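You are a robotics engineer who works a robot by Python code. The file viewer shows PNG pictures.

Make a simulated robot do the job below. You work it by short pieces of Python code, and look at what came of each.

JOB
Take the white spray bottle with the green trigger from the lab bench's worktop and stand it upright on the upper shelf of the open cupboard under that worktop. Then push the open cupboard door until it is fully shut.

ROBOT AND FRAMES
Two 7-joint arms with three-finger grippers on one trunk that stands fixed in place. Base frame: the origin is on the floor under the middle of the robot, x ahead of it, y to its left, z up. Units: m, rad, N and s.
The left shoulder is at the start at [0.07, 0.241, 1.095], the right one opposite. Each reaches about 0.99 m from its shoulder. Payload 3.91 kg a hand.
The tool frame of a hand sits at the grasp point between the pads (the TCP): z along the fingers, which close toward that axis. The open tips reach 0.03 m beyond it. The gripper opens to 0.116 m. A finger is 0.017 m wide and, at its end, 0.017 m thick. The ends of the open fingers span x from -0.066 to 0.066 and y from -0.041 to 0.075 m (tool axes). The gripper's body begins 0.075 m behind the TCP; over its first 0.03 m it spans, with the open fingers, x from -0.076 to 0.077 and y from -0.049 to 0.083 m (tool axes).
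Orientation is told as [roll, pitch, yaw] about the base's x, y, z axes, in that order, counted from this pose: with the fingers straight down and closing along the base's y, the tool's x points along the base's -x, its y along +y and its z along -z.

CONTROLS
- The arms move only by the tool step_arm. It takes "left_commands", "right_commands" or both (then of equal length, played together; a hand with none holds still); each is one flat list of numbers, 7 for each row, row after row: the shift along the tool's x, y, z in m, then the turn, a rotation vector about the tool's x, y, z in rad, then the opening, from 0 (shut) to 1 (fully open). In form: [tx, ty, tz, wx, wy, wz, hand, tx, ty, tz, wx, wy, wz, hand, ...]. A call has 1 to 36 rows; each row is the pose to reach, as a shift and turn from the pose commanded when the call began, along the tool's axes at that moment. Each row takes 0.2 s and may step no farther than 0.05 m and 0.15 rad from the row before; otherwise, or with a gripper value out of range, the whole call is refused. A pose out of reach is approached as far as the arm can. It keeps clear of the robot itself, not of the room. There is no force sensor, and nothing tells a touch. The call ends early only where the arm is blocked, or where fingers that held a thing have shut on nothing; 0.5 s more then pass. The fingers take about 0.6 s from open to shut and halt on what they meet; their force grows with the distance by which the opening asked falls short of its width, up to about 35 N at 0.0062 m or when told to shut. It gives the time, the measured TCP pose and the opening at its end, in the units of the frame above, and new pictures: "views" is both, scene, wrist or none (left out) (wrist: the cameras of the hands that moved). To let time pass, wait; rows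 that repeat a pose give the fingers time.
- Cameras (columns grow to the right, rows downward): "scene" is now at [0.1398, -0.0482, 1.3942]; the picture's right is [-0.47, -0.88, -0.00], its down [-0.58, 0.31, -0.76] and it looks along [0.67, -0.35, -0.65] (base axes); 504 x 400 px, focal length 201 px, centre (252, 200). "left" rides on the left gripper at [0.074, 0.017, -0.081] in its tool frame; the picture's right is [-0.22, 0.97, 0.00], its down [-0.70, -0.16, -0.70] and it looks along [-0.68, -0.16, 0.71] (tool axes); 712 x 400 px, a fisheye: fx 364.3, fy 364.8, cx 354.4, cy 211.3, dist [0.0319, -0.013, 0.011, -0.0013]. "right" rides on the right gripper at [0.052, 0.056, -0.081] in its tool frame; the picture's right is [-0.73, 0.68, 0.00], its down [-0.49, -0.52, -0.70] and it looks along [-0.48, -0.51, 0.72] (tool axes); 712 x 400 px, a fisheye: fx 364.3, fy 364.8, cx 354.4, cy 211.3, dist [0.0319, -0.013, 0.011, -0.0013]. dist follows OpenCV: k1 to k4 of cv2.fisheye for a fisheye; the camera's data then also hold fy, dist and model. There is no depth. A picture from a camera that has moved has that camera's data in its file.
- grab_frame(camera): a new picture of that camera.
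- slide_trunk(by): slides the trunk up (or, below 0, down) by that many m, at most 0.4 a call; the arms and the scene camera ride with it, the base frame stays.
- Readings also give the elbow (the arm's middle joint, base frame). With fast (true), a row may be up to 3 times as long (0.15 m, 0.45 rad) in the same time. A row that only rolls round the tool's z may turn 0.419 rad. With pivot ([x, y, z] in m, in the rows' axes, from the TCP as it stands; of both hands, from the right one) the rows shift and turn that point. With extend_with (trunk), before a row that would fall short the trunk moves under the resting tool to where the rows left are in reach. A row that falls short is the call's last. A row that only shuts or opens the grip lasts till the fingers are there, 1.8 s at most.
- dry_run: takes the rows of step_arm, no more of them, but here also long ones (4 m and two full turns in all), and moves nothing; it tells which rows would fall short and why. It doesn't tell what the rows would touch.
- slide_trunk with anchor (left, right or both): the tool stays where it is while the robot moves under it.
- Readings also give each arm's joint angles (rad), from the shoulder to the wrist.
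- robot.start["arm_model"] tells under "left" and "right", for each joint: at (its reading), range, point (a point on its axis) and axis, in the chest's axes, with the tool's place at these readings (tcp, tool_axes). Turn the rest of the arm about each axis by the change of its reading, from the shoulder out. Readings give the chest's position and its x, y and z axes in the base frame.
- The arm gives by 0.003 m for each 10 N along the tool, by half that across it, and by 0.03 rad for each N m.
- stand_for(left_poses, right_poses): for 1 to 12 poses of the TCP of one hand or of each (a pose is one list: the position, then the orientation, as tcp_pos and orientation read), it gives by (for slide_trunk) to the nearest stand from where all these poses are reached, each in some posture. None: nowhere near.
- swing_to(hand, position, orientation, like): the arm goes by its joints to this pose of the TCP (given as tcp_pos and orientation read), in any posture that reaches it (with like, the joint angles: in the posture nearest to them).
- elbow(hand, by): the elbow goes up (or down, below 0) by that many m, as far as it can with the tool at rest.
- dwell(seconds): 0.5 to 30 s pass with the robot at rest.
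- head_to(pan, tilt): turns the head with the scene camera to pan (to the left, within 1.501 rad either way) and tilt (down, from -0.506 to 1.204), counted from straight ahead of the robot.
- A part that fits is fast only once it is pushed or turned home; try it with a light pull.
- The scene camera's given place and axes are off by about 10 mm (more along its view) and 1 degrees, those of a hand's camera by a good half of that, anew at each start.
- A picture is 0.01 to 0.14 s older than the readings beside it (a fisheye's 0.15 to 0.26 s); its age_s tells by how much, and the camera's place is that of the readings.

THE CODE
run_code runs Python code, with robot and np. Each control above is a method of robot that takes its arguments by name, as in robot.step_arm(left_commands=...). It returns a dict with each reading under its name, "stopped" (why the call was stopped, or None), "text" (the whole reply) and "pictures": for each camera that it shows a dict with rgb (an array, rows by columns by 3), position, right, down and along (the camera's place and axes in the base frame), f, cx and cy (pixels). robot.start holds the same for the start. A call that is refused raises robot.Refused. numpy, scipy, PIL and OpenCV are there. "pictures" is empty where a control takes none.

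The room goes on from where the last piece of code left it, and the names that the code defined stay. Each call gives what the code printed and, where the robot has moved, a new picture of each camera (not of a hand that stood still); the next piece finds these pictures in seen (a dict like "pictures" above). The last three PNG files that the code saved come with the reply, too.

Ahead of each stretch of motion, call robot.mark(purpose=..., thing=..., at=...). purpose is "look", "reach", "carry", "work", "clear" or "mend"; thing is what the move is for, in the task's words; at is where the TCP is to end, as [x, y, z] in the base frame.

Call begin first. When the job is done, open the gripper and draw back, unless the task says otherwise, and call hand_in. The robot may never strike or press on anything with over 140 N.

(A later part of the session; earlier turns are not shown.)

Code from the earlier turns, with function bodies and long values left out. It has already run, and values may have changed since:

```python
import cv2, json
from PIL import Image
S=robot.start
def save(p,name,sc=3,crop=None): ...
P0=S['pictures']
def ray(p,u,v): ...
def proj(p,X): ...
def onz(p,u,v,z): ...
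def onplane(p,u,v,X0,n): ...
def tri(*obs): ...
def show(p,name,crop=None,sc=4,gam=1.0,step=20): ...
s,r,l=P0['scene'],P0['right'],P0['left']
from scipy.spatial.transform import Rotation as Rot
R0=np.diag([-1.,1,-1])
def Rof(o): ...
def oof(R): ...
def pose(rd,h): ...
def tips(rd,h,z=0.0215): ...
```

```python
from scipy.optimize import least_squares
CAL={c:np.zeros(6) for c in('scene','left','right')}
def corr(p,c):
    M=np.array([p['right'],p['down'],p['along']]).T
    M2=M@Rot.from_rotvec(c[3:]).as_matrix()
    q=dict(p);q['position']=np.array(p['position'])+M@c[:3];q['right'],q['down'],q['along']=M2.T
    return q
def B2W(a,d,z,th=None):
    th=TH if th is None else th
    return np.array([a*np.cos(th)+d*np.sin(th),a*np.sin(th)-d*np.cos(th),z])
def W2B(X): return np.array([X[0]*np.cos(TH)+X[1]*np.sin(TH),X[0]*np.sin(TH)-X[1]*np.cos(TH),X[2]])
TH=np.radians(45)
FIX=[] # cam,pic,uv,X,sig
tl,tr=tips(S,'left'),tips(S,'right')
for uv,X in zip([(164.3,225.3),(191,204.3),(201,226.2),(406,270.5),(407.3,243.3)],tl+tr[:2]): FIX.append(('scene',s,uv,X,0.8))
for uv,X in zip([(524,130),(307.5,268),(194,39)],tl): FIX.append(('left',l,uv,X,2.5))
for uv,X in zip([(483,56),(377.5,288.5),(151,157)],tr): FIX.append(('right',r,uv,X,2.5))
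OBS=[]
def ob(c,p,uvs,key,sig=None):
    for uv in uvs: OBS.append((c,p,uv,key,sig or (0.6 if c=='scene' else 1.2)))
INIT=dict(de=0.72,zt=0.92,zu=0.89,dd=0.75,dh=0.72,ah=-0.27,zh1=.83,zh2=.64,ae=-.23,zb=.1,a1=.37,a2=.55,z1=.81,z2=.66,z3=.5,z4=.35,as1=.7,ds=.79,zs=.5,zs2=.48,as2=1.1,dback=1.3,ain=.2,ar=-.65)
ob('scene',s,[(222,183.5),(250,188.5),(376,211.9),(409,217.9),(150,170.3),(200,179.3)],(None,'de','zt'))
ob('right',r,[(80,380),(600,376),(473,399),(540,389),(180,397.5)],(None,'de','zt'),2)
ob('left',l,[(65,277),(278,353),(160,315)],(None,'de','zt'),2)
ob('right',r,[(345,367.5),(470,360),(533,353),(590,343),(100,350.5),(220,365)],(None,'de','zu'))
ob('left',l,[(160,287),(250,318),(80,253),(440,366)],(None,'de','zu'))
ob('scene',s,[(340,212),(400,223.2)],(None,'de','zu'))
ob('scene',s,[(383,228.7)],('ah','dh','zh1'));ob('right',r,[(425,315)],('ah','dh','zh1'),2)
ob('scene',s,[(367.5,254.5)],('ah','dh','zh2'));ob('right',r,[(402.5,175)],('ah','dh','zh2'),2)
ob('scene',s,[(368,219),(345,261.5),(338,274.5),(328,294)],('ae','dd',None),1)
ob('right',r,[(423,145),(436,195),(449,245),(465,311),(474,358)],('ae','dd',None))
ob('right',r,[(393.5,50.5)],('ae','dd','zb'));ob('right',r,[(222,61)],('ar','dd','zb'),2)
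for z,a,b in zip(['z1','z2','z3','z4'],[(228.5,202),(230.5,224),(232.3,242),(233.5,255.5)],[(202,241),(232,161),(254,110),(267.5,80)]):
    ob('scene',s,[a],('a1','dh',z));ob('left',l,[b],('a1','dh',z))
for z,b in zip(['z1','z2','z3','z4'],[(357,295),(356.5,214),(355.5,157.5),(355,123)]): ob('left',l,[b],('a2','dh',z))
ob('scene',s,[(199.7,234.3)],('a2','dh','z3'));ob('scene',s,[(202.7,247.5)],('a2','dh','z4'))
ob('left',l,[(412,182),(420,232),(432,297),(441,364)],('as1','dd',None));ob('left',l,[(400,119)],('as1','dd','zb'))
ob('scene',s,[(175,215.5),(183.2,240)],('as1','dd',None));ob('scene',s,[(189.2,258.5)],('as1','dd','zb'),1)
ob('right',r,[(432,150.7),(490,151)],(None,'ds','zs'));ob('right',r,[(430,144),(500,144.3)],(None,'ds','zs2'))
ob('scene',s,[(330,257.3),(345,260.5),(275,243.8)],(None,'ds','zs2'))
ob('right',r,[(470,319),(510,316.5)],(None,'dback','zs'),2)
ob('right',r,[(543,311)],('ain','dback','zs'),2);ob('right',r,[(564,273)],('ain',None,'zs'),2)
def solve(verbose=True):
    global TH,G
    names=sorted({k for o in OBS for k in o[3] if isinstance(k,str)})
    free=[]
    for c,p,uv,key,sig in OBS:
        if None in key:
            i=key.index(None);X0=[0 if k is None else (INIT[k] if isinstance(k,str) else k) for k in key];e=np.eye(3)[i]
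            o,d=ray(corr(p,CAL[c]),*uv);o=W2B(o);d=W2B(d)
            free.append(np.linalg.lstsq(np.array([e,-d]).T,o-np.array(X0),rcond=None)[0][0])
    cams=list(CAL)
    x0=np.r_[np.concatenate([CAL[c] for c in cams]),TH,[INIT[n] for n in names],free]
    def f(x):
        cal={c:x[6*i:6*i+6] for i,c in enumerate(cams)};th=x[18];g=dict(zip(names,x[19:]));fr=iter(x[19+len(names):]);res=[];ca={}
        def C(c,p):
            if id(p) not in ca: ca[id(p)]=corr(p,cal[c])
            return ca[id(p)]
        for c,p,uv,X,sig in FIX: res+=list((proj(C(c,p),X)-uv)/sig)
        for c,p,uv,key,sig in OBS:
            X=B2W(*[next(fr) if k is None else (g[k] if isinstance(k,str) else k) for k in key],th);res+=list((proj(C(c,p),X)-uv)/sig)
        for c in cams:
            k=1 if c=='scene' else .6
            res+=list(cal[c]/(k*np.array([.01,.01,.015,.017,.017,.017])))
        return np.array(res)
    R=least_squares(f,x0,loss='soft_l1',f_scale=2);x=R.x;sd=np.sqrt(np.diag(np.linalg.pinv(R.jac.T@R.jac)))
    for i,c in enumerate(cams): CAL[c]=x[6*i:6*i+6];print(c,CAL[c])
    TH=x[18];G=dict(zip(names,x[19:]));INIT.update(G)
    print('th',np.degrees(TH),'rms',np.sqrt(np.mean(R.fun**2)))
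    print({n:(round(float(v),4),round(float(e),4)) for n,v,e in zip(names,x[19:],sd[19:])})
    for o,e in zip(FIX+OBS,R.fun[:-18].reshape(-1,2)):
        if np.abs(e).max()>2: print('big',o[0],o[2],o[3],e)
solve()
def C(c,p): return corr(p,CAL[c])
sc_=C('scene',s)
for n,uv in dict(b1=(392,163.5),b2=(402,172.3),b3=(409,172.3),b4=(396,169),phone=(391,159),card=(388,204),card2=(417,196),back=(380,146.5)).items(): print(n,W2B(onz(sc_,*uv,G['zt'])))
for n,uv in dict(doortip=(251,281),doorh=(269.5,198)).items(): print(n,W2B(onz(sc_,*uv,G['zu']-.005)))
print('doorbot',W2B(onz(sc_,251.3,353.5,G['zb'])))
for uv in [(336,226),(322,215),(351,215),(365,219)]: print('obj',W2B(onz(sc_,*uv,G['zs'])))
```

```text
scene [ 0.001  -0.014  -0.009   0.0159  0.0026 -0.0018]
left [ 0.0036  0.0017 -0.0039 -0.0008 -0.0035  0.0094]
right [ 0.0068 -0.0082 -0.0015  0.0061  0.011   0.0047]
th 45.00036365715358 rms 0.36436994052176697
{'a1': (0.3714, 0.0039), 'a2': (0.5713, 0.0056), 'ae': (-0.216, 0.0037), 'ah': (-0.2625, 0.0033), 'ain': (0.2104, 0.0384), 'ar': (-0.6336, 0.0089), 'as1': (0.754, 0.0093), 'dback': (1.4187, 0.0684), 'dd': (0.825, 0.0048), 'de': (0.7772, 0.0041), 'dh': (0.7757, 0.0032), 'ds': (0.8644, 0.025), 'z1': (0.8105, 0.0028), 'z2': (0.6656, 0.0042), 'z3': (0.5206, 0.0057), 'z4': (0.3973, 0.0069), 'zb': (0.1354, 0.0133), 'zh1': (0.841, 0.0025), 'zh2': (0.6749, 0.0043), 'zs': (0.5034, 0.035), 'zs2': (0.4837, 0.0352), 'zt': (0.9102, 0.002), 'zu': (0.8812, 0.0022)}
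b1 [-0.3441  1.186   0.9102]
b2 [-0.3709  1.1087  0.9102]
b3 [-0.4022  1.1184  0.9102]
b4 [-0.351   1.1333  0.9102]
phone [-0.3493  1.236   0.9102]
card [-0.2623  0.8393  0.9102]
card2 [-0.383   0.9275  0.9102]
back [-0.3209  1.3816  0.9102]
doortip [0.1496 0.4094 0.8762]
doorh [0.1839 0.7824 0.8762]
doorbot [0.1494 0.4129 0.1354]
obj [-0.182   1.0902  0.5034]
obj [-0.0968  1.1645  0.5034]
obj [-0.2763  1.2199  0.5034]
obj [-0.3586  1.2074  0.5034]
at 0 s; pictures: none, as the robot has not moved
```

```python
def rayB(p,u,v):
    o,d=ray(p,u,v);return W2B(o),W2B(d)
def onD(p,u,v,d0):
    o,d=rayB(p,u,v);return o+d*(d0-o[1])/d[1]
for n,uv in dict(neckL=(418,126.5),neckR=(424.8,128.5),colL=(419.5,123),colR=(428.5,124.5),shL=(401.3,144.5),shR=(421.3,152),headtop=(428,107),labtop=(411.5,153.5)).items(): print(n,onD(sc_,*uv,1.15),onD(sc_,*uv,1.11))
for z in(1.17,1.19,1.2):
    print(z,[W2B(onz(sc_,*uv,z)) for uv in[(424,105.7),(428.5,105.7),(432,113.5),(437.5,114)]])
AM=S['arm_model']
def fk(h,q,chest=None,full=False):
    m=AM[h];T=np.eye(4);pts=[]
    for i in range(7):
        ax=np.array(m['axis'][i]);ax/=np.linalg.norm(ax);pt=np.array(m['point'][i])
        pts.append(T[:3,:3]@pt+T[:3,3])
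        Ri=Rot.from_rotvec(ax*(q[i]-m['at'][i])).as_matrix();Ti=np.eye(4);Ti[:3,:3]=Ri;Ti[:3,3]=pt-Ri@pt;T=T@Ti
    p=T[:3,:3]@np.array(m['tcp'])+T[:3,3];R=T[:3,:3]@np.array(m['tool_axes']).T
    c=np.array(S['chest position']) if chest is None else np.array(chest);A=np.array(S['chest axes']).T
    if full: return c+A@p,A@R,[c+A@x for x in pts]
    return c+A@p,A@R
print(fk('right',S['right_joint angles'],full=True))
def Rtool(yaw,pitch=0,roll=0):
    # yaw: deg left of the bench normal; pitch: deg down; roll 0: tool x up
    y,p=np.radians([yaw,pitch]);z=B2W(np.sin(y)*np.cos(p),np.cos(y)*np.cos(p),-np.sin(p));x=B2W(np.sin(y)*np.sin(p),np.cos(y)*np.sin(p),np.cos(p))
    return np.array([x,np.cross(z,x),z]).T@Rot.from_rotvec([0,0,np.radians(roll)]).as_matrix()
for yaw in(-15,0,10):
  for pit in (0,15):
    R=Rtool(yaw,pit);res=robot.stand_for(right_poses=[list(map(float,np.r_[B2W(-.38,1.145,1.0),oof(R)]))]);print(yaw,pit,res['text'])
```

```text
neckL [-0.3557  1.15    1.1076] [-0.3392  1.11    1.1195]
neckR [-0.3832  1.15    1.1022] [-0.3656  1.11    1.1143]
colL [-0.3545  1.15    1.122 ] [-0.338   1.11    1.1333]
colR [-0.3883  1.15    1.1193] [-0.3704  1.11    1.1308]
shL [-0.3288  1.15    1.0238] [-0.3133  1.11    1.0391]
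shR [-0.4186  1.15    1.0004] [-0.3995  1.11    1.0166]
headtop [-0.3546  1.15    1.1845] [-0.3381  1.11    1.1934]
labtop [-0.3854  1.15    0.9881] [-0.3677  1.11    1.0048]
1.17 [array([-0.3719,  1.2325,  1.17  ]), array([-0.3904,  1.2383,  1.17  ]), array([-0.3653,  1.1176,  1.17  ]), array([-0.3834,  1.1169,  1.17  ])]
1.19 [array([-0.3356,  1.1413,  1.19  ]), array([-0.3526,  1.1467,  1.19  ]), array([-0.3296,  1.036 ,  1.19  ]), array([-0.3462,  1.0353,  1.19  ])]
1.2 [array([-0.3175,  1.0957,  1.2   ]), array([-0.3337,  1.1009,  1.2   ]), array([-0.3118,  0.9952,  1.2   ]), array([-0.3276,  0.9945,  1.2   ])]
(array([ 0.2083, -0.6609,  0.902 ]), array([[-1.    , -0.0006,  0.0019],
       [-0.0006,  1.    , -0.0016],
       [-0.0019, -0.0016, -1.    ]]), [array([ 0.0702, -0.165 ,  1.095 ]), array([ 0.0702, -0.2409,  1.0949]), array([ 0.1177, -0.2738,  1.1898]), array([ 0.2326, -0.3801,  1.3988]), array([ 0.2343, -0.4854,  1.3243]), array([ 0.2078, -0.6605,  1.127 ]), array([ 0.2079, -0.6606,  1.072 ])])
solution.py:74: UserWarning: Gimbal lock detected. Setting third angle to zero since it is not possible to uniquely determine all angles.
-15 0 by: None
-15 15 by: None
0 0 by: None
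0 15 by: None
10 0 by: None
10 15 by: None
at 0 s; pictures: scene
```

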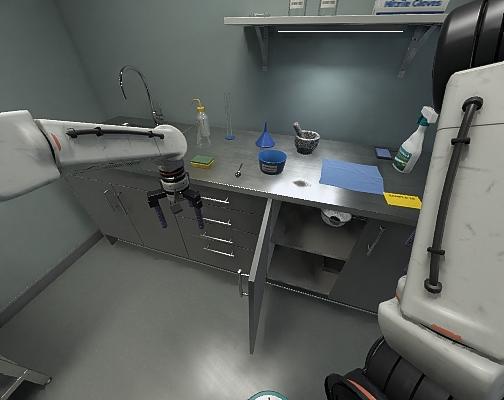

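```python
import warnings;warnings.filterwarnings('ignore')
def ik(h,p,R,q0,chest=None,wr=0.3,reg=1e-3,marg=0.02):
    rg=np.array(AM[h]['range']);q0=np.clip(q0,rg[:,0]+marg+1e-4,rg[:,1]-marg-1e-4)
    def f(q):
        pp,RR=fk(h,q,chest);return np.r_[pp-p,wr*Rot.from_matrix(RR@R.T).as_rotvec(),reg*(q-q0)]
    o=least_squares(f,q0,bounds=(rg[:,0]+marg,rg[:,1]-marg));return o.x,np.linalg.norm(o.fun[:3]),np.linalg.norm(o.fun[3:6])/wr
qr=np.array(S['right_joint angles'])
for q4 in(0.035,0.1,0.2,0.3,0.4,0.5,0.7):
    q=qr.copy();q[3]=q4;p,R,pts=fk('right',q,full=True);print(q4,np.linalg.norm(pts[5]-pts[1]),np.linalg.norm(p-pts[5]))
for roll in(0,180):
  for d in(1.14,1.12,1.10,1.08,1.05):
    R=Rtool(-15,3,roll);res=robot.stand_for(right_poses=[list(map(float,np.r_[B2W(-.37+(1.15-d)*.27,d,1.0),oof(R)]))]);print(roll,d,res['text'])
```

```text
0.035 0.7611477849891648 0.22500756864413637
0.1 0.7624281663926086 0.2250075468030324
0.2 0.762826447366606 0.2250075095011442
0.3 0.7613193236882497 0.2250074701412815
0.4 0.7579105708196966 0.22500743140985288
0.5 0.7526087274919521 0.2250073958164061
0.7 0.7363836039131352 0.2250073425522208
0 1.14 by: None
0 1.12 by: 0.0
0 1.1 by: 0.0
0 1.08 by: 0.0
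0 1.05 by: 0.0
180 1.14 by: None
180 1.12 by: 0.0
180 1.1 by: 0.0
180 1.08 by: 0.0
180 1.05 by: 0.0
at 0 s; pictures: scene
```

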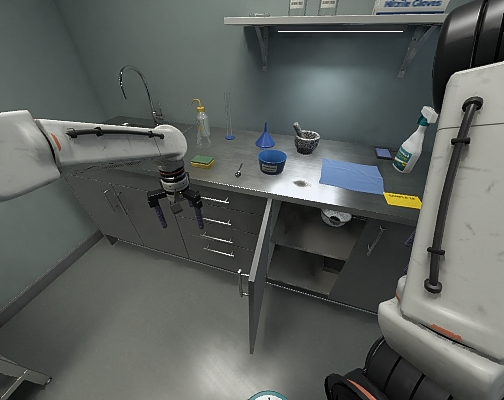

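```python
from scipy.spatial.transform import Slerp
from scipy.interpolate import PchipInterpolator
CMD={h:pose(S,h) for h in('left','right')};GR={'left':1.,'right':1.};LAST=S
def path(h,wps,v=0.04,w=0.12,start=None,g0=None,ease=True):
    # wps: (p,R,grip); smooth path through them
    p0,R_=CMD[h] if start is None else start
    P=np.array([p0]+[x[0] for x in wps]);Rs=Rot.from_matrix([R_]+[x[1] for x in wps]);g=[GR[h] if g0 is None else g0]+[x[2] for x in wps]
    seg=[max(np.linalg.norm(P[i+1]-P[i])/v,(Rs[i].inv()*Rs[i+1]).magnitude()/w,1e-3) for i in range(len(wps))]
    t=np.r_[0,np.cumsum(seg)];PB=np.array([W2B(x) for x in P]);fp=PchipInterpolator(t,PB);fr=Slerp(t,Rs)
    tt=np.linspace(0,t[-1],600);pp=fp(tt);rr=fr(tt)
    c=np.r_[0,np.cumsum(np.maximum(np.linalg.norm(np.diff(pp,axis=0),axis=1)/v,(rr[:-1].inv()*rr[1:]).magnitude()/w))]
    n=int(np.ceil(c[-1]+(1 if ease else 0)));n=max(n,1);wt=np.ones(n)
    if ease and n>2: wt[0]=wt[-1]=.5
    u=np.interp(np.cumsum(wt)/wt.sum()*c[-1],c,tt);u[-1]=t[-1]
    return [(B2W(*fp(x)),fr(x).as_matrix(),float(np.interp(x,t,g))) for x in u]
def rows(h,ps):
    p0,R_=CMD[h];out=[]
    for p,R,g in ps: out+=list(R_.T@(p-p0))+list(Rot.from_matrix(R_.T@R).as_rotvec())+[g]
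    return [float(x) for x in out]
def dry(h,ps):
    k=int(np.ceil(len(ps)/36));ps=ps[::-1][::k][::-1]
    res=robot.dry_run(**{h+'_commands':rows(h,ps)});print(res['text']);return res
def go(h,ps,views='both',**kw):
    global LAST
    for i in range(0,len(ps),36):
        ch=ps[i:i+36];res=robot.step_arm(**{h+'_commands':rows(h,ch)},views=views,**kw);LAST=res
        CMD[h]=(ch[-1][0],ch[-1][1]);GR[h]=ch[-1][2];p,R=pose(res,h)
        e=np.linalg.norm(p-CMD[h][0]);er=Rot.from_matrix(R.T@CMD[h][1]).magnitude()
        print('stopped',res['stopped'],'B',W2B(p),'err',round(e,4),round(er,4),'w',res[h+'_width'],'q',res[h+'_joint angles'],'elbowB',W2B(res[h+'_elbow']),'chest',res['chest position'])
        if res['stopped'] or e>0.012: print(res['text']);CMD[h]=(p,R);break
    return res
Rg=Rtool(-12,5)
pre=B2W(-.32,.93,1.03)
for d in(1.14,1.16,1.18):
    ps=path('right',[(B2W(-.31,.68,1.02),Slerp([0,1],Rot.from_matrix([CMD['right'][1],Rg]))(.45).as_matrix(),1),(pre,Rg,1),(B2W(-.375,d,1.0),Rg,1)]);print(len(ps));dry('right',ps)
```

```text
27
every row is in reach
28
every row is in reach
28
right hand would fall short: row 28 (row 28: the arm is stretched; short by 0.01 m and 0.0 rad; no clear posture reaches the last pose from here; with extend_with the robot looks for a place from which the rows are in reach)
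at 0 s; pictures: scene
```

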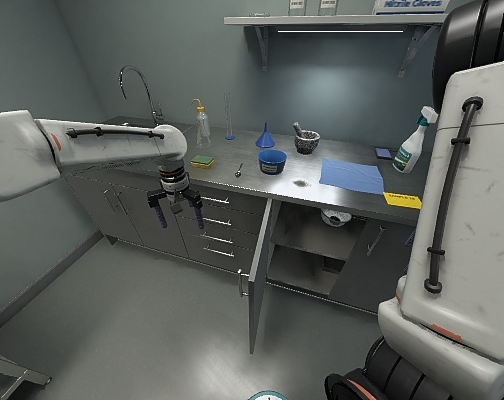

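```python
def camat(h,p,R):
    c=C(h,P0[h]);p0,R_=pose(S,h);q=dict(c);D=R@R_.T
    q['position']=p+D@(c['position']-p0)
    for k in('right','down','along'):q[k]=D@c[k]
    return q
for (a,d,z,yaw,pit) in[(-.36,.95,1.05,-8,3),(-.37,.95,1.06,-12,3),(-.37,.98,1.05,-10,3),(-.37,1.04,1.01,-5,3)]:
    c=camat('right',B2W(a,d,z),Rtool(yaw,pit));print([proj(c,B2W(-.375,1.15,zz)).round() for zz in(.91,1.0,1.06,1.1,1.18)])
Rp=Rtool(-12,3);pre=B2W(-.37,.95,1.06)
ps=path('right',[(B2W(-.33,.69,1.02),Slerp([0,1],Rot.from_matrix([CMD['right'][1],Rp]))(.45).as_matrix(),1),(pre,Rp,1)]);dry('right',ps)
q=qr
for p,R,g in ps:
    q,e,er=ik('right',p,R,q);pts=fk('right',q,full=True)[2];print(W2B(p),q.round(2),W2B(pts[3]).round(2),W2B(pts[5]).round(2))
```

```text
[array([435., 138.]), array([366.,  78.]), array([309.,  32.]), array([267.,  -0.]), array([180., -60.])]
[array([423., 161.]), array([355., 106.]), array([299.,  63.]), array([258.,  33.]), array([173., -26.])]
[array([432., 167.]), array([358., 106.]), array([296.,  58.]), array([250.,  24.]), array([154., -41.])]
[array([437., 173.]), array([337.,  93.]), array([250.,  28.]), array([187., -16.]), array([ 68., -89.])]
every row is in reach
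[-0.3196  0.6187  0.9078] [ 2.66  0.27 -1.28  2.08  0.77 -0.82 -1.52] [-0.09  0.43  1.4 ] [-0.31  0.62  1.13]
[-0.32    0.6215  0.9244] [ 2.65  0.2  -1.27  2.11  0.74 -0.77 -1.58] [-0.07  0.42  1.41] [-0.29  0.61  1.15]
[-0.3206  0.6262  0.9405] [ 2.64  0.14 -1.27  2.14  0.7  -0.71 -1.63] [-0.05  0.41  1.41] [-0.28  0.61  1.16]
[-0.3215  0.6324  0.9558] [ 2.63  0.08 -1.26  2.16  0.67 -0.65 -1.69] [-0.03  0.4   1.41] [-0.26  0.6   1.17]
[-0.3226  0.64    0.9701] [ 2.62  0.04 -1.26  2.17  0.63 -0.58 -1.75] [-0.02  0.39  1.41] [-0.25  0.6   1.18]
[-0.3239  0.6486  0.9833] [ 2.62 -0.   -1.25  2.19  0.59 -0.51 -1.81] [-0.    0.38  1.41] [-0.24  0.6   1.18]
[-0.3253  0.6583  0.9951] [ 2.61 -0.03 -1.24  2.2   0.55 -0.43 -1.88] [0.01 0.37 1.41] [-0.23  0.6   1.19]
[-0.3268  0.6686  1.0053] [ 2.61 -0.05 -1.23  2.22  0.51 -0.33 -1.94] [0.01 0.37 1.41] [-0.22  0.59  1.19]
[-0.3284  0.6794  1.0138] [ 2.61 -0.07 -1.21  2.23  0.46 -0.23 -2.01] [0.02 0.36 1.41] [-0.21  0.59  1.18]
[-0.3301  0.6906  1.0203] [ 2.61 -0.07 -1.2   2.24  0.4  -0.11 -2.08] [0.02 0.36 1.41] [-0.21  0.59  1.18]
[-0.3319  0.7031  1.0258] [ 2.61 -0.06 -1.18  2.25  0.33  0.01 -2.15] [0.01 0.37 1.41] [-0.2   0.59  1.17]
[-0.3342  0.718   1.031 ] [ 2.6  -0.04 -1.17  2.25  0.26  0.14 -2.21] [0.01 0.37 1.41] [-0.2   0.59  1.16]
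[-0.3368  0.7351  1.0361] [ 2.59 -0.01 -1.16  2.24  0.18  0.26 -2.27] [0.01 0.38 1.4 ] [-0.21  0.59  1.15]
[-0.3397  0.7543  1.0408] [ 2.58  0.02 -1.16  2.23  0.1   0.38 -2.32] [0.   0.39 1.4 ] [-0.21  0.6   1.15]
[-0.343   0.7754  1.0451] [ 2.55  0.06 -1.16  2.2   0.01  0.49 -2.37] [-0.    0.41  1.39] [-0.22  0.61  1.14]
[-0.3465  0.7983  1.049 ] [ 2.52  0.1  -1.16  2.16 -0.07  0.6  -2.42] [-0.01  0.43  1.38] [-0.23  0.62  1.13]
[-0.3503  0.8229  1.0525] [ 2.48  0.15 -1.17  2.1  -0.16  0.71 -2.46] [-0.02  0.44  1.37] [-0.24  0.64  1.12]
[-0.3543  0.8489  1.0553] [ 2.44  0.21 -1.18  2.04 -0.23  0.81 -2.51] [-0.03  0.46  1.36] [-0.26  0.65  1.11]
[-0.3586  0.8764  1.0575] [ 2.39  0.26 -1.18  1.96 -0.31  0.9  -2.55] [-0.03  0.48  1.34] [-0.27  0.67  1.1 ]
[-0.363   0.905   1.0591] [ 2.33  0.33 -1.19  1.87 -0.38  0.99 -2.59] [-0.04  0.5   1.32] [-0.29  0.69  1.09]
[-0.3676  0.9348  1.0599] [ 2.28  0.39 -1.2   1.76 -0.44  1.06 -2.63] [-0.06  0.52  1.3 ] [-0.31  0.72  1.08]
[-0.37  0.95  1.06] [ 2.25  0.43 -1.2   1.7  -0.47  1.09 -2.65] [-0.07  0.53  1.29] [-0.32  0.73  1.07]
at 0 s; pictures: scene
```

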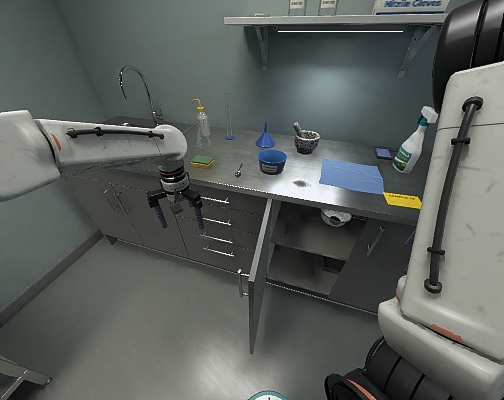

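```python
robot.mark(purpose='reach',thing='white spray bottle with the green trigger',at=[float(x) for x in B2W(-.375,1.15,1.0)])
r1=go('right',ps)
P1=r1['pictures']
show(P1['right'],'a.png',(150,0,550,260),3,0.8,20)
show(P1['scene'],'b.png',(300,80,504,300),5,0.8,10)
```

```text
stopped None B [-0.37    0.9486  1.0631] err 0.0034 0.0061 w 0.1164 q [2.232, 0.401, -1.225, 1.726, -0.478, 1.096, -2.606] elbowB [-0.0546  0.5313  1.2883] chest [0.0043, -0.0026, 1.0941]
at 6 s; pictures: scene, right, a.png, b.png
```

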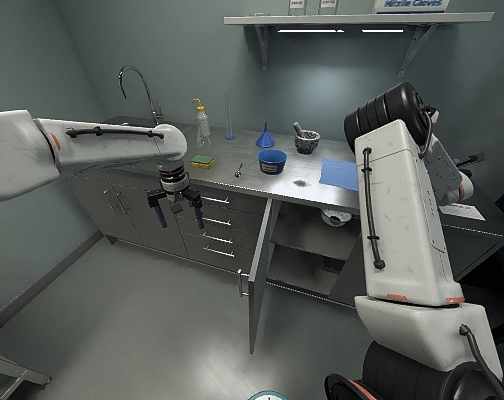

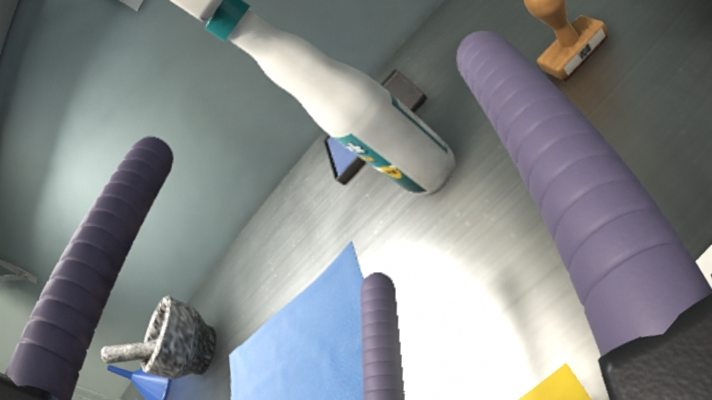

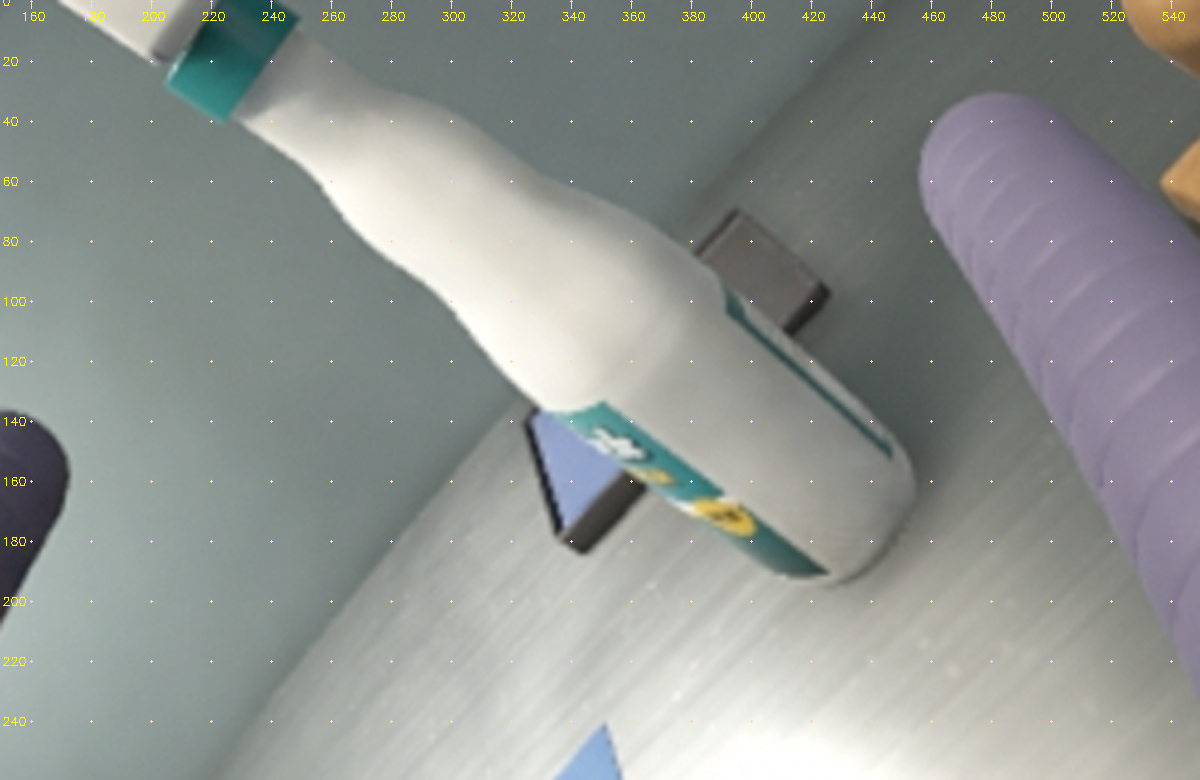

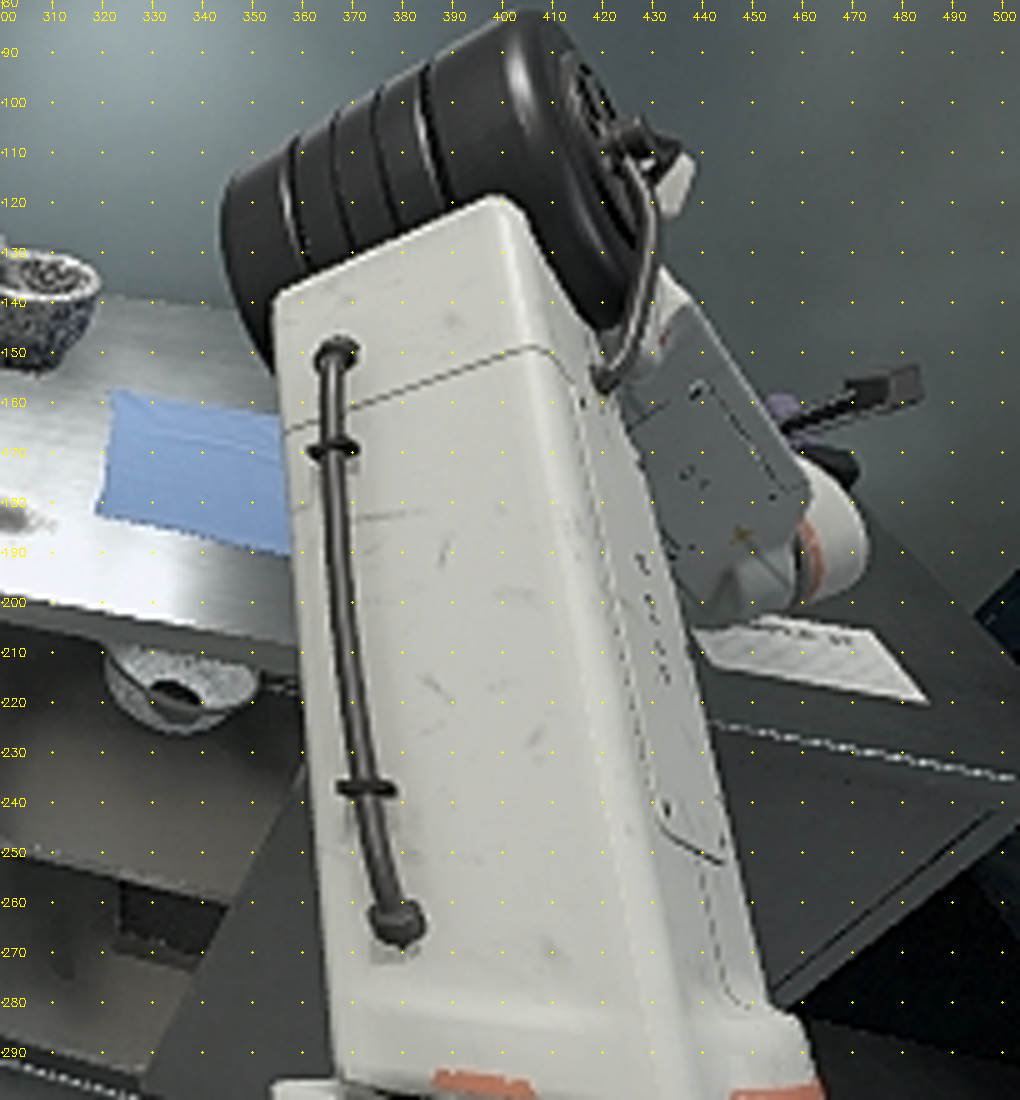

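```python
r1p=P1['right']
def pt(n,X,obs,z=None):
    INIT.update({n+'a':X[0],n+'d':X[1],n+'z':X[2]})
    for c,p,uv,*sg in obs: ob(c,p,[uv],(n+'a',n+'d',z or n+'z'),*sg)
pt('c1',(-.27,1.15,.91),[('scene',s,(376.7,165.5)),('right',r1p,(351,241))],'zt')
pt('c2',(-.05,1.15,.91),[('scene',s,(321.7,158)),('right',r1p,(229,354))],'zt')
pt('ink',(-.29,1.23,.91),[('scene',s,(377,158)),('right',r1p,(344,184))],'zt')
pt('card',(-.38,.93,.91),[('scene',s,(417.5,196)),('right',r1p,(566,363))],'zt')
pt('fun',(.2,1.2,1.0),[('scene',s,(265.5,121.5)),('right',r1p,(108,367),2)])
pt('lt',(-.37,1.11,1.0),[('scene',s,(411.5,153.5)),('right',r1p,(351,133))])
pt('lb',(-.37,1.11,.92),[('scene',s,(402,170.5)),('right',r1p,(426,190))])
pt('yd',(-.37,1.11,.96),[('scene',s,(404,163.5)),('right',r1p,(391,171.5))])
pt('col',(-.37,1.15,1.13),[('scene',s,(424.3,121.5),1),('right',r1p,(226,15),2)])
solve()
def rect(p,name,cen,yaw,w=.12,z0=.88,z1=1.2,res=3000,gam=.8):
    # vertical plane through cen (bench a,d), seen along yaw; horizontal coordinate to the right
    e=np.array([-np.cos(np.radians(yaw)),np.sin(np.radians(yaw))])
    us=np.arange(-w,w,1/res);zs=np.arange(z1,z0,-1/res);U,Z=np.meshgrid(us,zs)
    X=B2W(cen[0]+U*e[0],cen[1]+U*e[1],Z);im=samp(p,X,gam)
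    for u in np.arange(-w,w,.01):
        for z in np.arange(z0,z1,.01): cv2.circle(im,(int((u+w)*res),int((z1-z)*res)),1,(255,0,0),-1)
    for u in np.arange(-w,w,.02): cv2.putText(im,'%d'%round(u*100),(int((u+w)*res)-6,12),0,.4,(255,255,0),1)
    for z in np.arange(z0,z1,.02): cv2.putText(im,'%.2f'%z,(0,int((z1-z)*res)+4),0,.4,(255,255,0),1)
    if name: Image.fromarray(im).save(name)
    return im
def samp(p,X,gam=.8):
    d=np.moveaxis(X,0,-1)-p['position'];x=d@p['right'];y=d@p['down'];z=d@p['along']
    if p.get('model')=='fisheye':
        rr=np.hypot(x,y);t=np.arctan2(rr,z);k=p['dist'];td=t*(1+k[0]*t**2+k[1]*t**4+k[2]*t**6+k[3]*t**8);u=p['cx']+p['f']*td*x/rr;v=p['cy']+p['fy']*td*y/rr
    else: u=np.where(z>0,p['cx']+p['f']*x/z,-9);v=p['cy']+p['f']*y/z
    im=(255*(np.asarray(p['rgb'])/255.)**gam).astype(np.uint8)
    return cv2.remap(im,u.astype(np.float32),v.astype(np.float32),cv2.INTER_CUBIC)
def top(p,name,a0,a1,d0,d1,z,res=2000,gam=.8,st=.02):
    A,D=np.meshgrid(np.arange(a1,a0,-1/res),np.arange(d1,d0,-1/res));im=samp(p,B2W(A,D,A*0+z),gam)
    for a in np.arange(a0,a1,st):
        cv2.putText(im,'%d'%round(a*100),(int((a1-a)*res)-10,12),0,.4,(255,255,0),1)
        for d in np.arange(d0,d1,st): cv2.circle(im,(int((a1-a)*res),int((d1-d)*res)),1,(255,0,0),-1)
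    for d in np.arange(d0,d1,st): cv2.putText(im,'%d'%round(d*100),(0,int((d1-d)*res)+4),0,.4,(255,255,0),1)
    if name: Image.fromarray(im).save(name)
    return im
cen=(G['cola'],G['cold']);ims=[]
for c in(C('right',r1p),C('scene',s)):
    o=W2B(c['position']);yw=np.degrees(np.arctan2(cen[0]-o[0],cen[1]-o[1]));print(o,yw);ims.append(rect(c,None,cen,yw,.1))
Image.fromarray(np.hstack(ims)).save('a.png')
Image.fromarray(np.hstack([top(c,None,-.48,-.28,1.04,1.28,G['zt'],3000) for c in(C('right',r1p),C('scene',s))])).save('b.png')
```

```text
scene [ 0.0011 -0.0123 -0.0089  0.018   0.0023 -0.0021]
left [ 0.0037  0.0015 -0.004  -0.002  -0.0037  0.0092]
right [ 0.0065 -0.0083 -0.0019  0.0037  0.0139  0.0037]
th 44.99708727255168 rms 0.3659982629516427
{'a1': (0.3715, 0.0038), 'a2': (0.5712, 0.0054), 'ae': (-0.215, 0.0035), 'ah': (-0.2617, 0.0031), 'ain': (0.22, 0.0376), 'ar': (-0.6306, 0.0081), 'as1': (0.7539, 0.009), 'c1a': (-0.2657, 0.0042), 'c1d': (1.1364, 0.003), 'c2a': (-0.0066, 0.0047), 'c2d': (1.1415, 0.0032), 'carda': (-0.3812, 0.0035), 'cardd': (0.9204, 0.0018), 'cola': (-0.37, 0.0041), 'cold': (1.1541, 0.0075), 'colz': (1.1302, 0.0016), 'dback': (1.4301, 0.0669), 'dd': (0.8251, 0.0045), 'de': (0.7738, 0.0029), 'dh': (0.7755, 0.0031), 'ds': (0.868, 0.0243), 'funa': (0.3212, 0.006), 'fund': (1.2292, 0.0064), 'funz': (1.0344, 0.0038), 'inka': (-0.2799, 0.0045), 'inkd': (1.2264, 0.004), 'lba': (-0.364, 0.004), 'lbd': (1.1011, 0.0042), 'lbz': (0.9221, 0.0033), 'lta': (-0.3635, 0.0039), 'ltd': (1.1021, 0.0044), 'ltz': (1.0093, 0.0022), 'yda': (-0.3573, 0.004), 'ydd': (1.1053, 0.0043), 'ydz': (0.9581, 0.0028), 'z1': (0.811, 0.0026), 'z2': (0.6665, 0.0039), 'z3': (0.5219, 0.005), 'z4': (0.399, 0.006), 'zb': (0.139, 0.0122), 'zh1': (0.8417, 0.0024), 'zh2': (0.6759, 0.004),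 'zs': (0.5001, 0.0333), 'zs2': (0.4803, 0.0333), 'zt': (0.9122, 0.0015), 'zu': (0.8834, 0.0018)}
[-0.4179  0.863   1.1211] 9.330910434140092
[0.0641 0.1345 1.4093] -23.065634148115933
at 6 s; pictures: a.png, b.png
```

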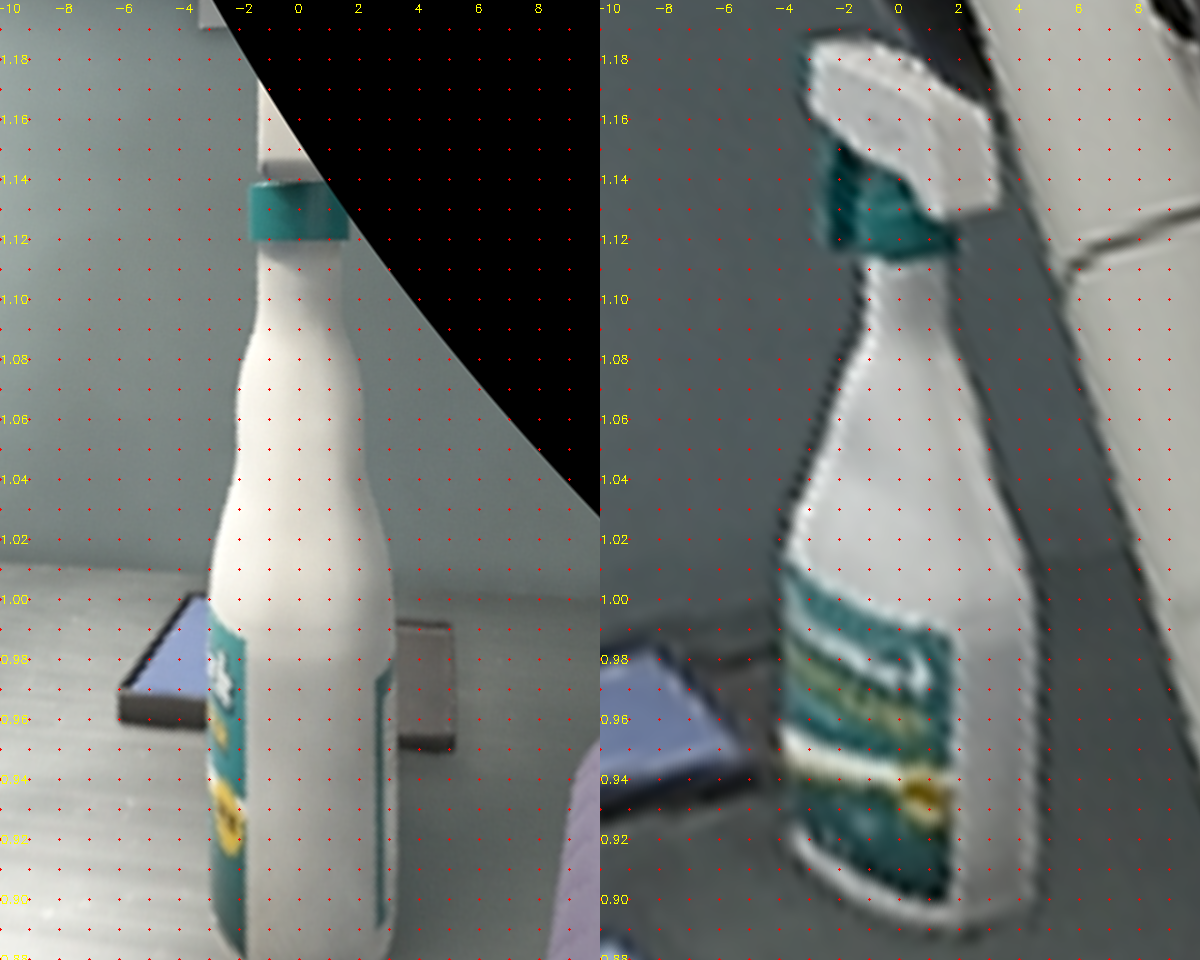

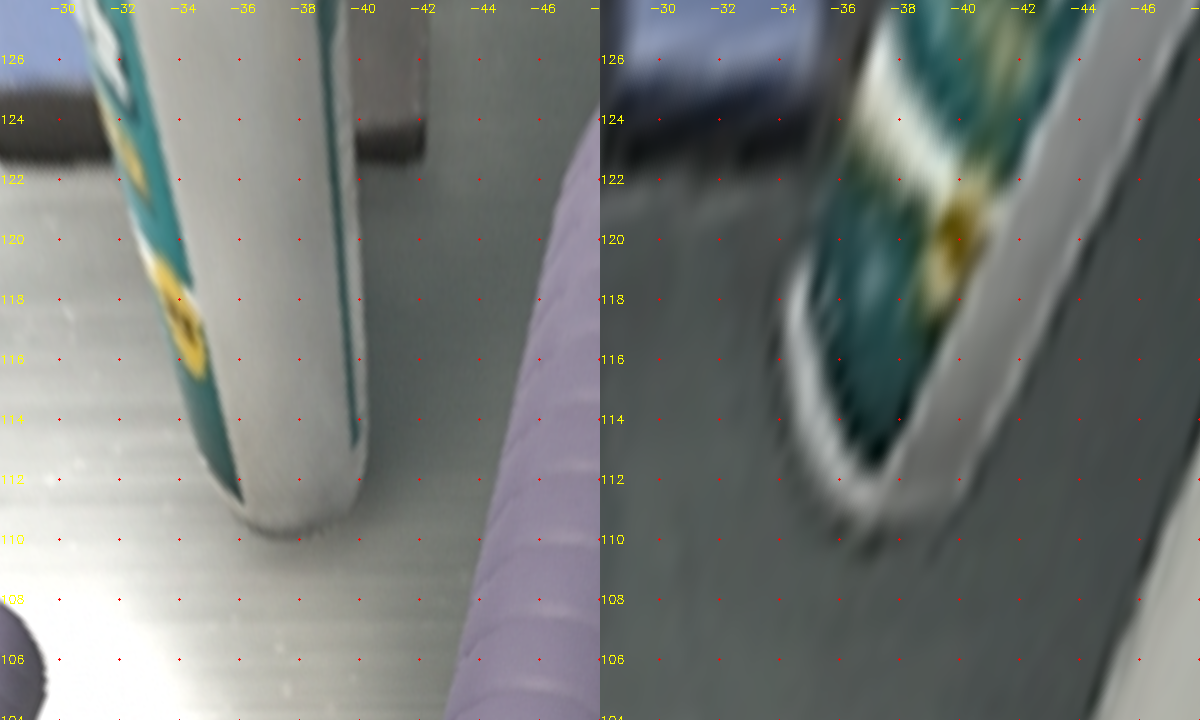

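```python
CMD['right']=pose(r1,'right')
def sim(h,ps,q=None,chest=None,every=1):
    q=np.array(LAST[h+'_joint angles']) if q is None else q;chest=LAST['chest position'] if chest is None else chest
    for i,(p,R,g) in enumerate(ps):
        q,e,er=ik(h,p,R,q,chest);pts=fk(h,q,chest,full=True)[2]
        if i%every==0 or i==len(ps)-1: print(W2B(p).round(3),q.round(2),'elb',W2B(pts[3]).round(2),'wr',W2B(pts[5]).round(2),round(e,4),round(er,3))
    return q
BC=np.array([-.371,1.15])
def gpose(back,left,z,yaw):
    y=np.radians(yaw);f=np.array([np.sin(y),np.cos(y)]);lf=np.array([np.cos(y),-np.sin(y)]);c=BC-back*f+left*lf;return B2W(c[0],c[1],z)
for yaw in(8,5,2):
    Rg=Rtool(yaw,7,5.7)
    ps=path('right',[(gpose(.11,.005,1.015,yaw),Rg,1),(gpose(.008,.008,1.0,yaw),Rg,1)],v=.03);print(yaw);dry('right',ps);sim('right',ps)
```

```text
8
every row is in reach
[-0.373  0.96   1.055] [ 2.22  0.46 -1.21  1.66 -0.53  1.11 -2.58] elb [-0.07  0.54  1.28] wr [-0.34  0.74  1.07] 0.0 0.0
[-0.378  0.985  1.038] [ 2.21  0.56 -1.19  1.53 -0.66  1.14 -2.52] elb [-0.1   0.55  1.26] wr [-0.36  0.76  1.06] 0.0 0.0
[-0.381  1.012  1.025] [ 2.18  0.66 -1.17  1.38 -0.79  1.16 -2.44] elb [-0.13  0.56  1.24] wr [-0.39  0.79  1.05] 0.0 0.0
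[-0.381  1.04   1.015] [ 2.13  0.76 -1.14  1.18 -0.91  1.18 -2.33] elb [-0.16  0.57  1.21] wr [-0.41  0.82  1.04] 0.0 0.0
[-0.38   1.069  1.009] [ 2.07  0.82 -1.08  1.03 -0.9   1.08 -2.27] elb [-0.18  0.57  1.19] wr [-0.41  0.85  1.04] 0.0 0.0
[-0.375  1.098  1.003] [ 1.99  0.88 -1.    0.86 -0.9   0.98 -2.18] elb [-0.19  0.58  1.17] wr [-0.41  0.88  1.03] 0.0 0.0
[-0.368  1.127  1.   ] [ 1.86  0.95 -0.91  0.63 -0.9   0.86 -2.05] elb [-0.21  0.58  1.13] wr [-0.4   0.91  1.03] 0.0 0.0
[-0.364  1.141  1.   ] [ 1.75  1.   -0.85  0.47 -0.9   0.78 -1.94] elb [-0.22  0.58  1.1 ] wr [-0.4   0.92  1.03] 0.0 0.0
5
every row is in reach
[-0.372  0.961  1.054] [ 2.22  0.45 -1.21  1.66 -0.52  1.1  -2.59] elb [-0.07  0.54  1.28] wr [-0.33  0.74  1.07] 0.0 0.0
[-0.374  0.985  1.038] [ 2.21  0.54 -1.18  1.54 -0.63  1.12 -2.53] elb [-0.1   0.55  1.26] wr [-0.35  0.76  1.06] 0.0 0.0
[-0.375  1.012  1.025] [ 2.19  0.63 -1.16  1.4  -0.74  1.12 -2.46] elb [-0.13  0.56  1.25] wr [-0.37  0.79  1.05] 0.0 0.0
[-0.376  1.04   1.015] [ 2.15  0.73 -1.12  1.23 -0.85  1.12 -2.35] elb [-0.15  0.57  1.22] wr [-0.39  0.82  1.04] 0.0 0.0
[-0.374  1.069  1.009] [ 2.09  0.79 -1.07  1.08 -0.84  1.03 -2.3 ] elb [-0.17  0.57  1.2 ] wr [-0.39  0.85  1.04] 0.0 0.0
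[-0.371  1.098  1.003] [ 2.02  0.85 -1.    0.91 -0.83  0.92 -2.22] elb [-0.18  0.58  1.18] wr [-0.39  0.88  1.03] 0.0 0.0
[-0.366  1.127  1.   ] [ 1.9   0.92 -0.91  0.7  -0.84  0.8  -2.1 ] elb [-0.2   0.58  1.14] wr [-0.39  0.9   1.03] 0.0 0.0
[-0.364  1.141  1.   ] [ 1.8   0.96 -0.86  0.55 -0.86  0.73 -2.  ] elb [-0.21  0.58  1.12] wr [-0.38  0.92  1.03] 0.0 0.0
2
every row is in reach
[-0.37   0.961  1.054] [ 2.22  0.45 -1.2   1.66 -0.51  1.09 -2.59] elb [-0.07  0.54  1.28] wr [-0.33  0.74  1.07] 0.0 0.0
[-0.37   0.985  1.038] [ 2.21  0.53 -1.17  1.55 -0.59  1.09 -2.54] elb [-0.09  0.55  1.27] wr [-0.35  0.76  1.06] 0.0 0.0
[-0.37   1.012  1.025] [ 2.19  0.61 -1.14  1.42 -0.68  1.08 -2.48] elb [-0.12  0.56  1.25] wr [-0.36  0.79  1.05] 0.0 0.0
[-0.37   1.04   1.015] [ 2.16  0.7  -1.11  1.27 -0.78  1.06 -2.38] elb [-0.14  0.57  1.23] wr [-0.38  0.82  1.04] 0.0 0.0
[-0.369  1.069  1.009] [ 2.11  0.75 -1.05  1.12 -0.76  0.97 -2.33] elb [-0.16  0.57  1.21] wr [-0.38  0.85  1.04] 0.0 0.0
[-0.367  1.098  1.003] [ 2.04  0.82 -0.99  0.96 -0.76  0.87 -2.26] elb [-0.17  0.58  1.18] wr [-0.37  0.87  1.03] 0.0 0.0
[-0.365  1.127  1.   ] [ 1.93  0.89 -0.9   0.75 -0.78  0.75 -2.15] elb [-0.19  0.58  1.15] wr [-0.37  0.9   1.03] 0.0 0.0
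[-0.363  1.142  1.   ] [ 1.85  0.93 -0.85  0.61 -0.8   0.68 -2.06] elb [-0.2   0.58  1.13] wr [-0.37  0.92  1.03] 0.0 0.0
at 6 s; pictures: scene
```

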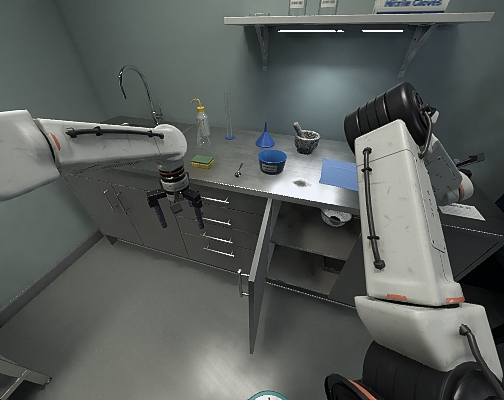

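```python
YAW=7;Rg=Rtool(YAW,7,5.7)
r2=go('right',path('right',[(gpose(.11,.005,1.01,YAW),Rg,1)],v=.03))
P2=r2['pictures'];r2p=P2['right']
c=C('right',r2p);o=W2B(c['position']);yw=np.degrees(np.arctan2(BC[0]-o[0],BC[1]-o[1]));print(o,yw)
a=rect(c,'a.png',BC,yw,.1,z0=.84,z1=1.14)
show(r2p,'b.png',(150,0,550,280),3,.8,10)
top(c,'c.png',-.48,-.28,1.04,1.28,G['zt'],3000)
print([W2B(t) for t in tips(r2,'right')])
```

```text
stopped None B [-0.3798  1.0397  1.0089] err 0.0012 0.0063 w 0.1164 q [2.161, 0.761, -1.122, 1.211, -0.902, 1.166, -2.377] elbowB [-0.1663  0.5656  1.2199] chest [0.0045, -0.0034, 1.095]
[-0.4572  0.9788  1.0635] 26.725440992733642
[array([-0.4432,  1.0684,  1.0001]), array([-0.3397,  1.0497,  0.9523]), array([-0.3487,  1.0648,  1.0665])]
at 7 s; pictures: scene, right, a.png, b.png, c.png
```

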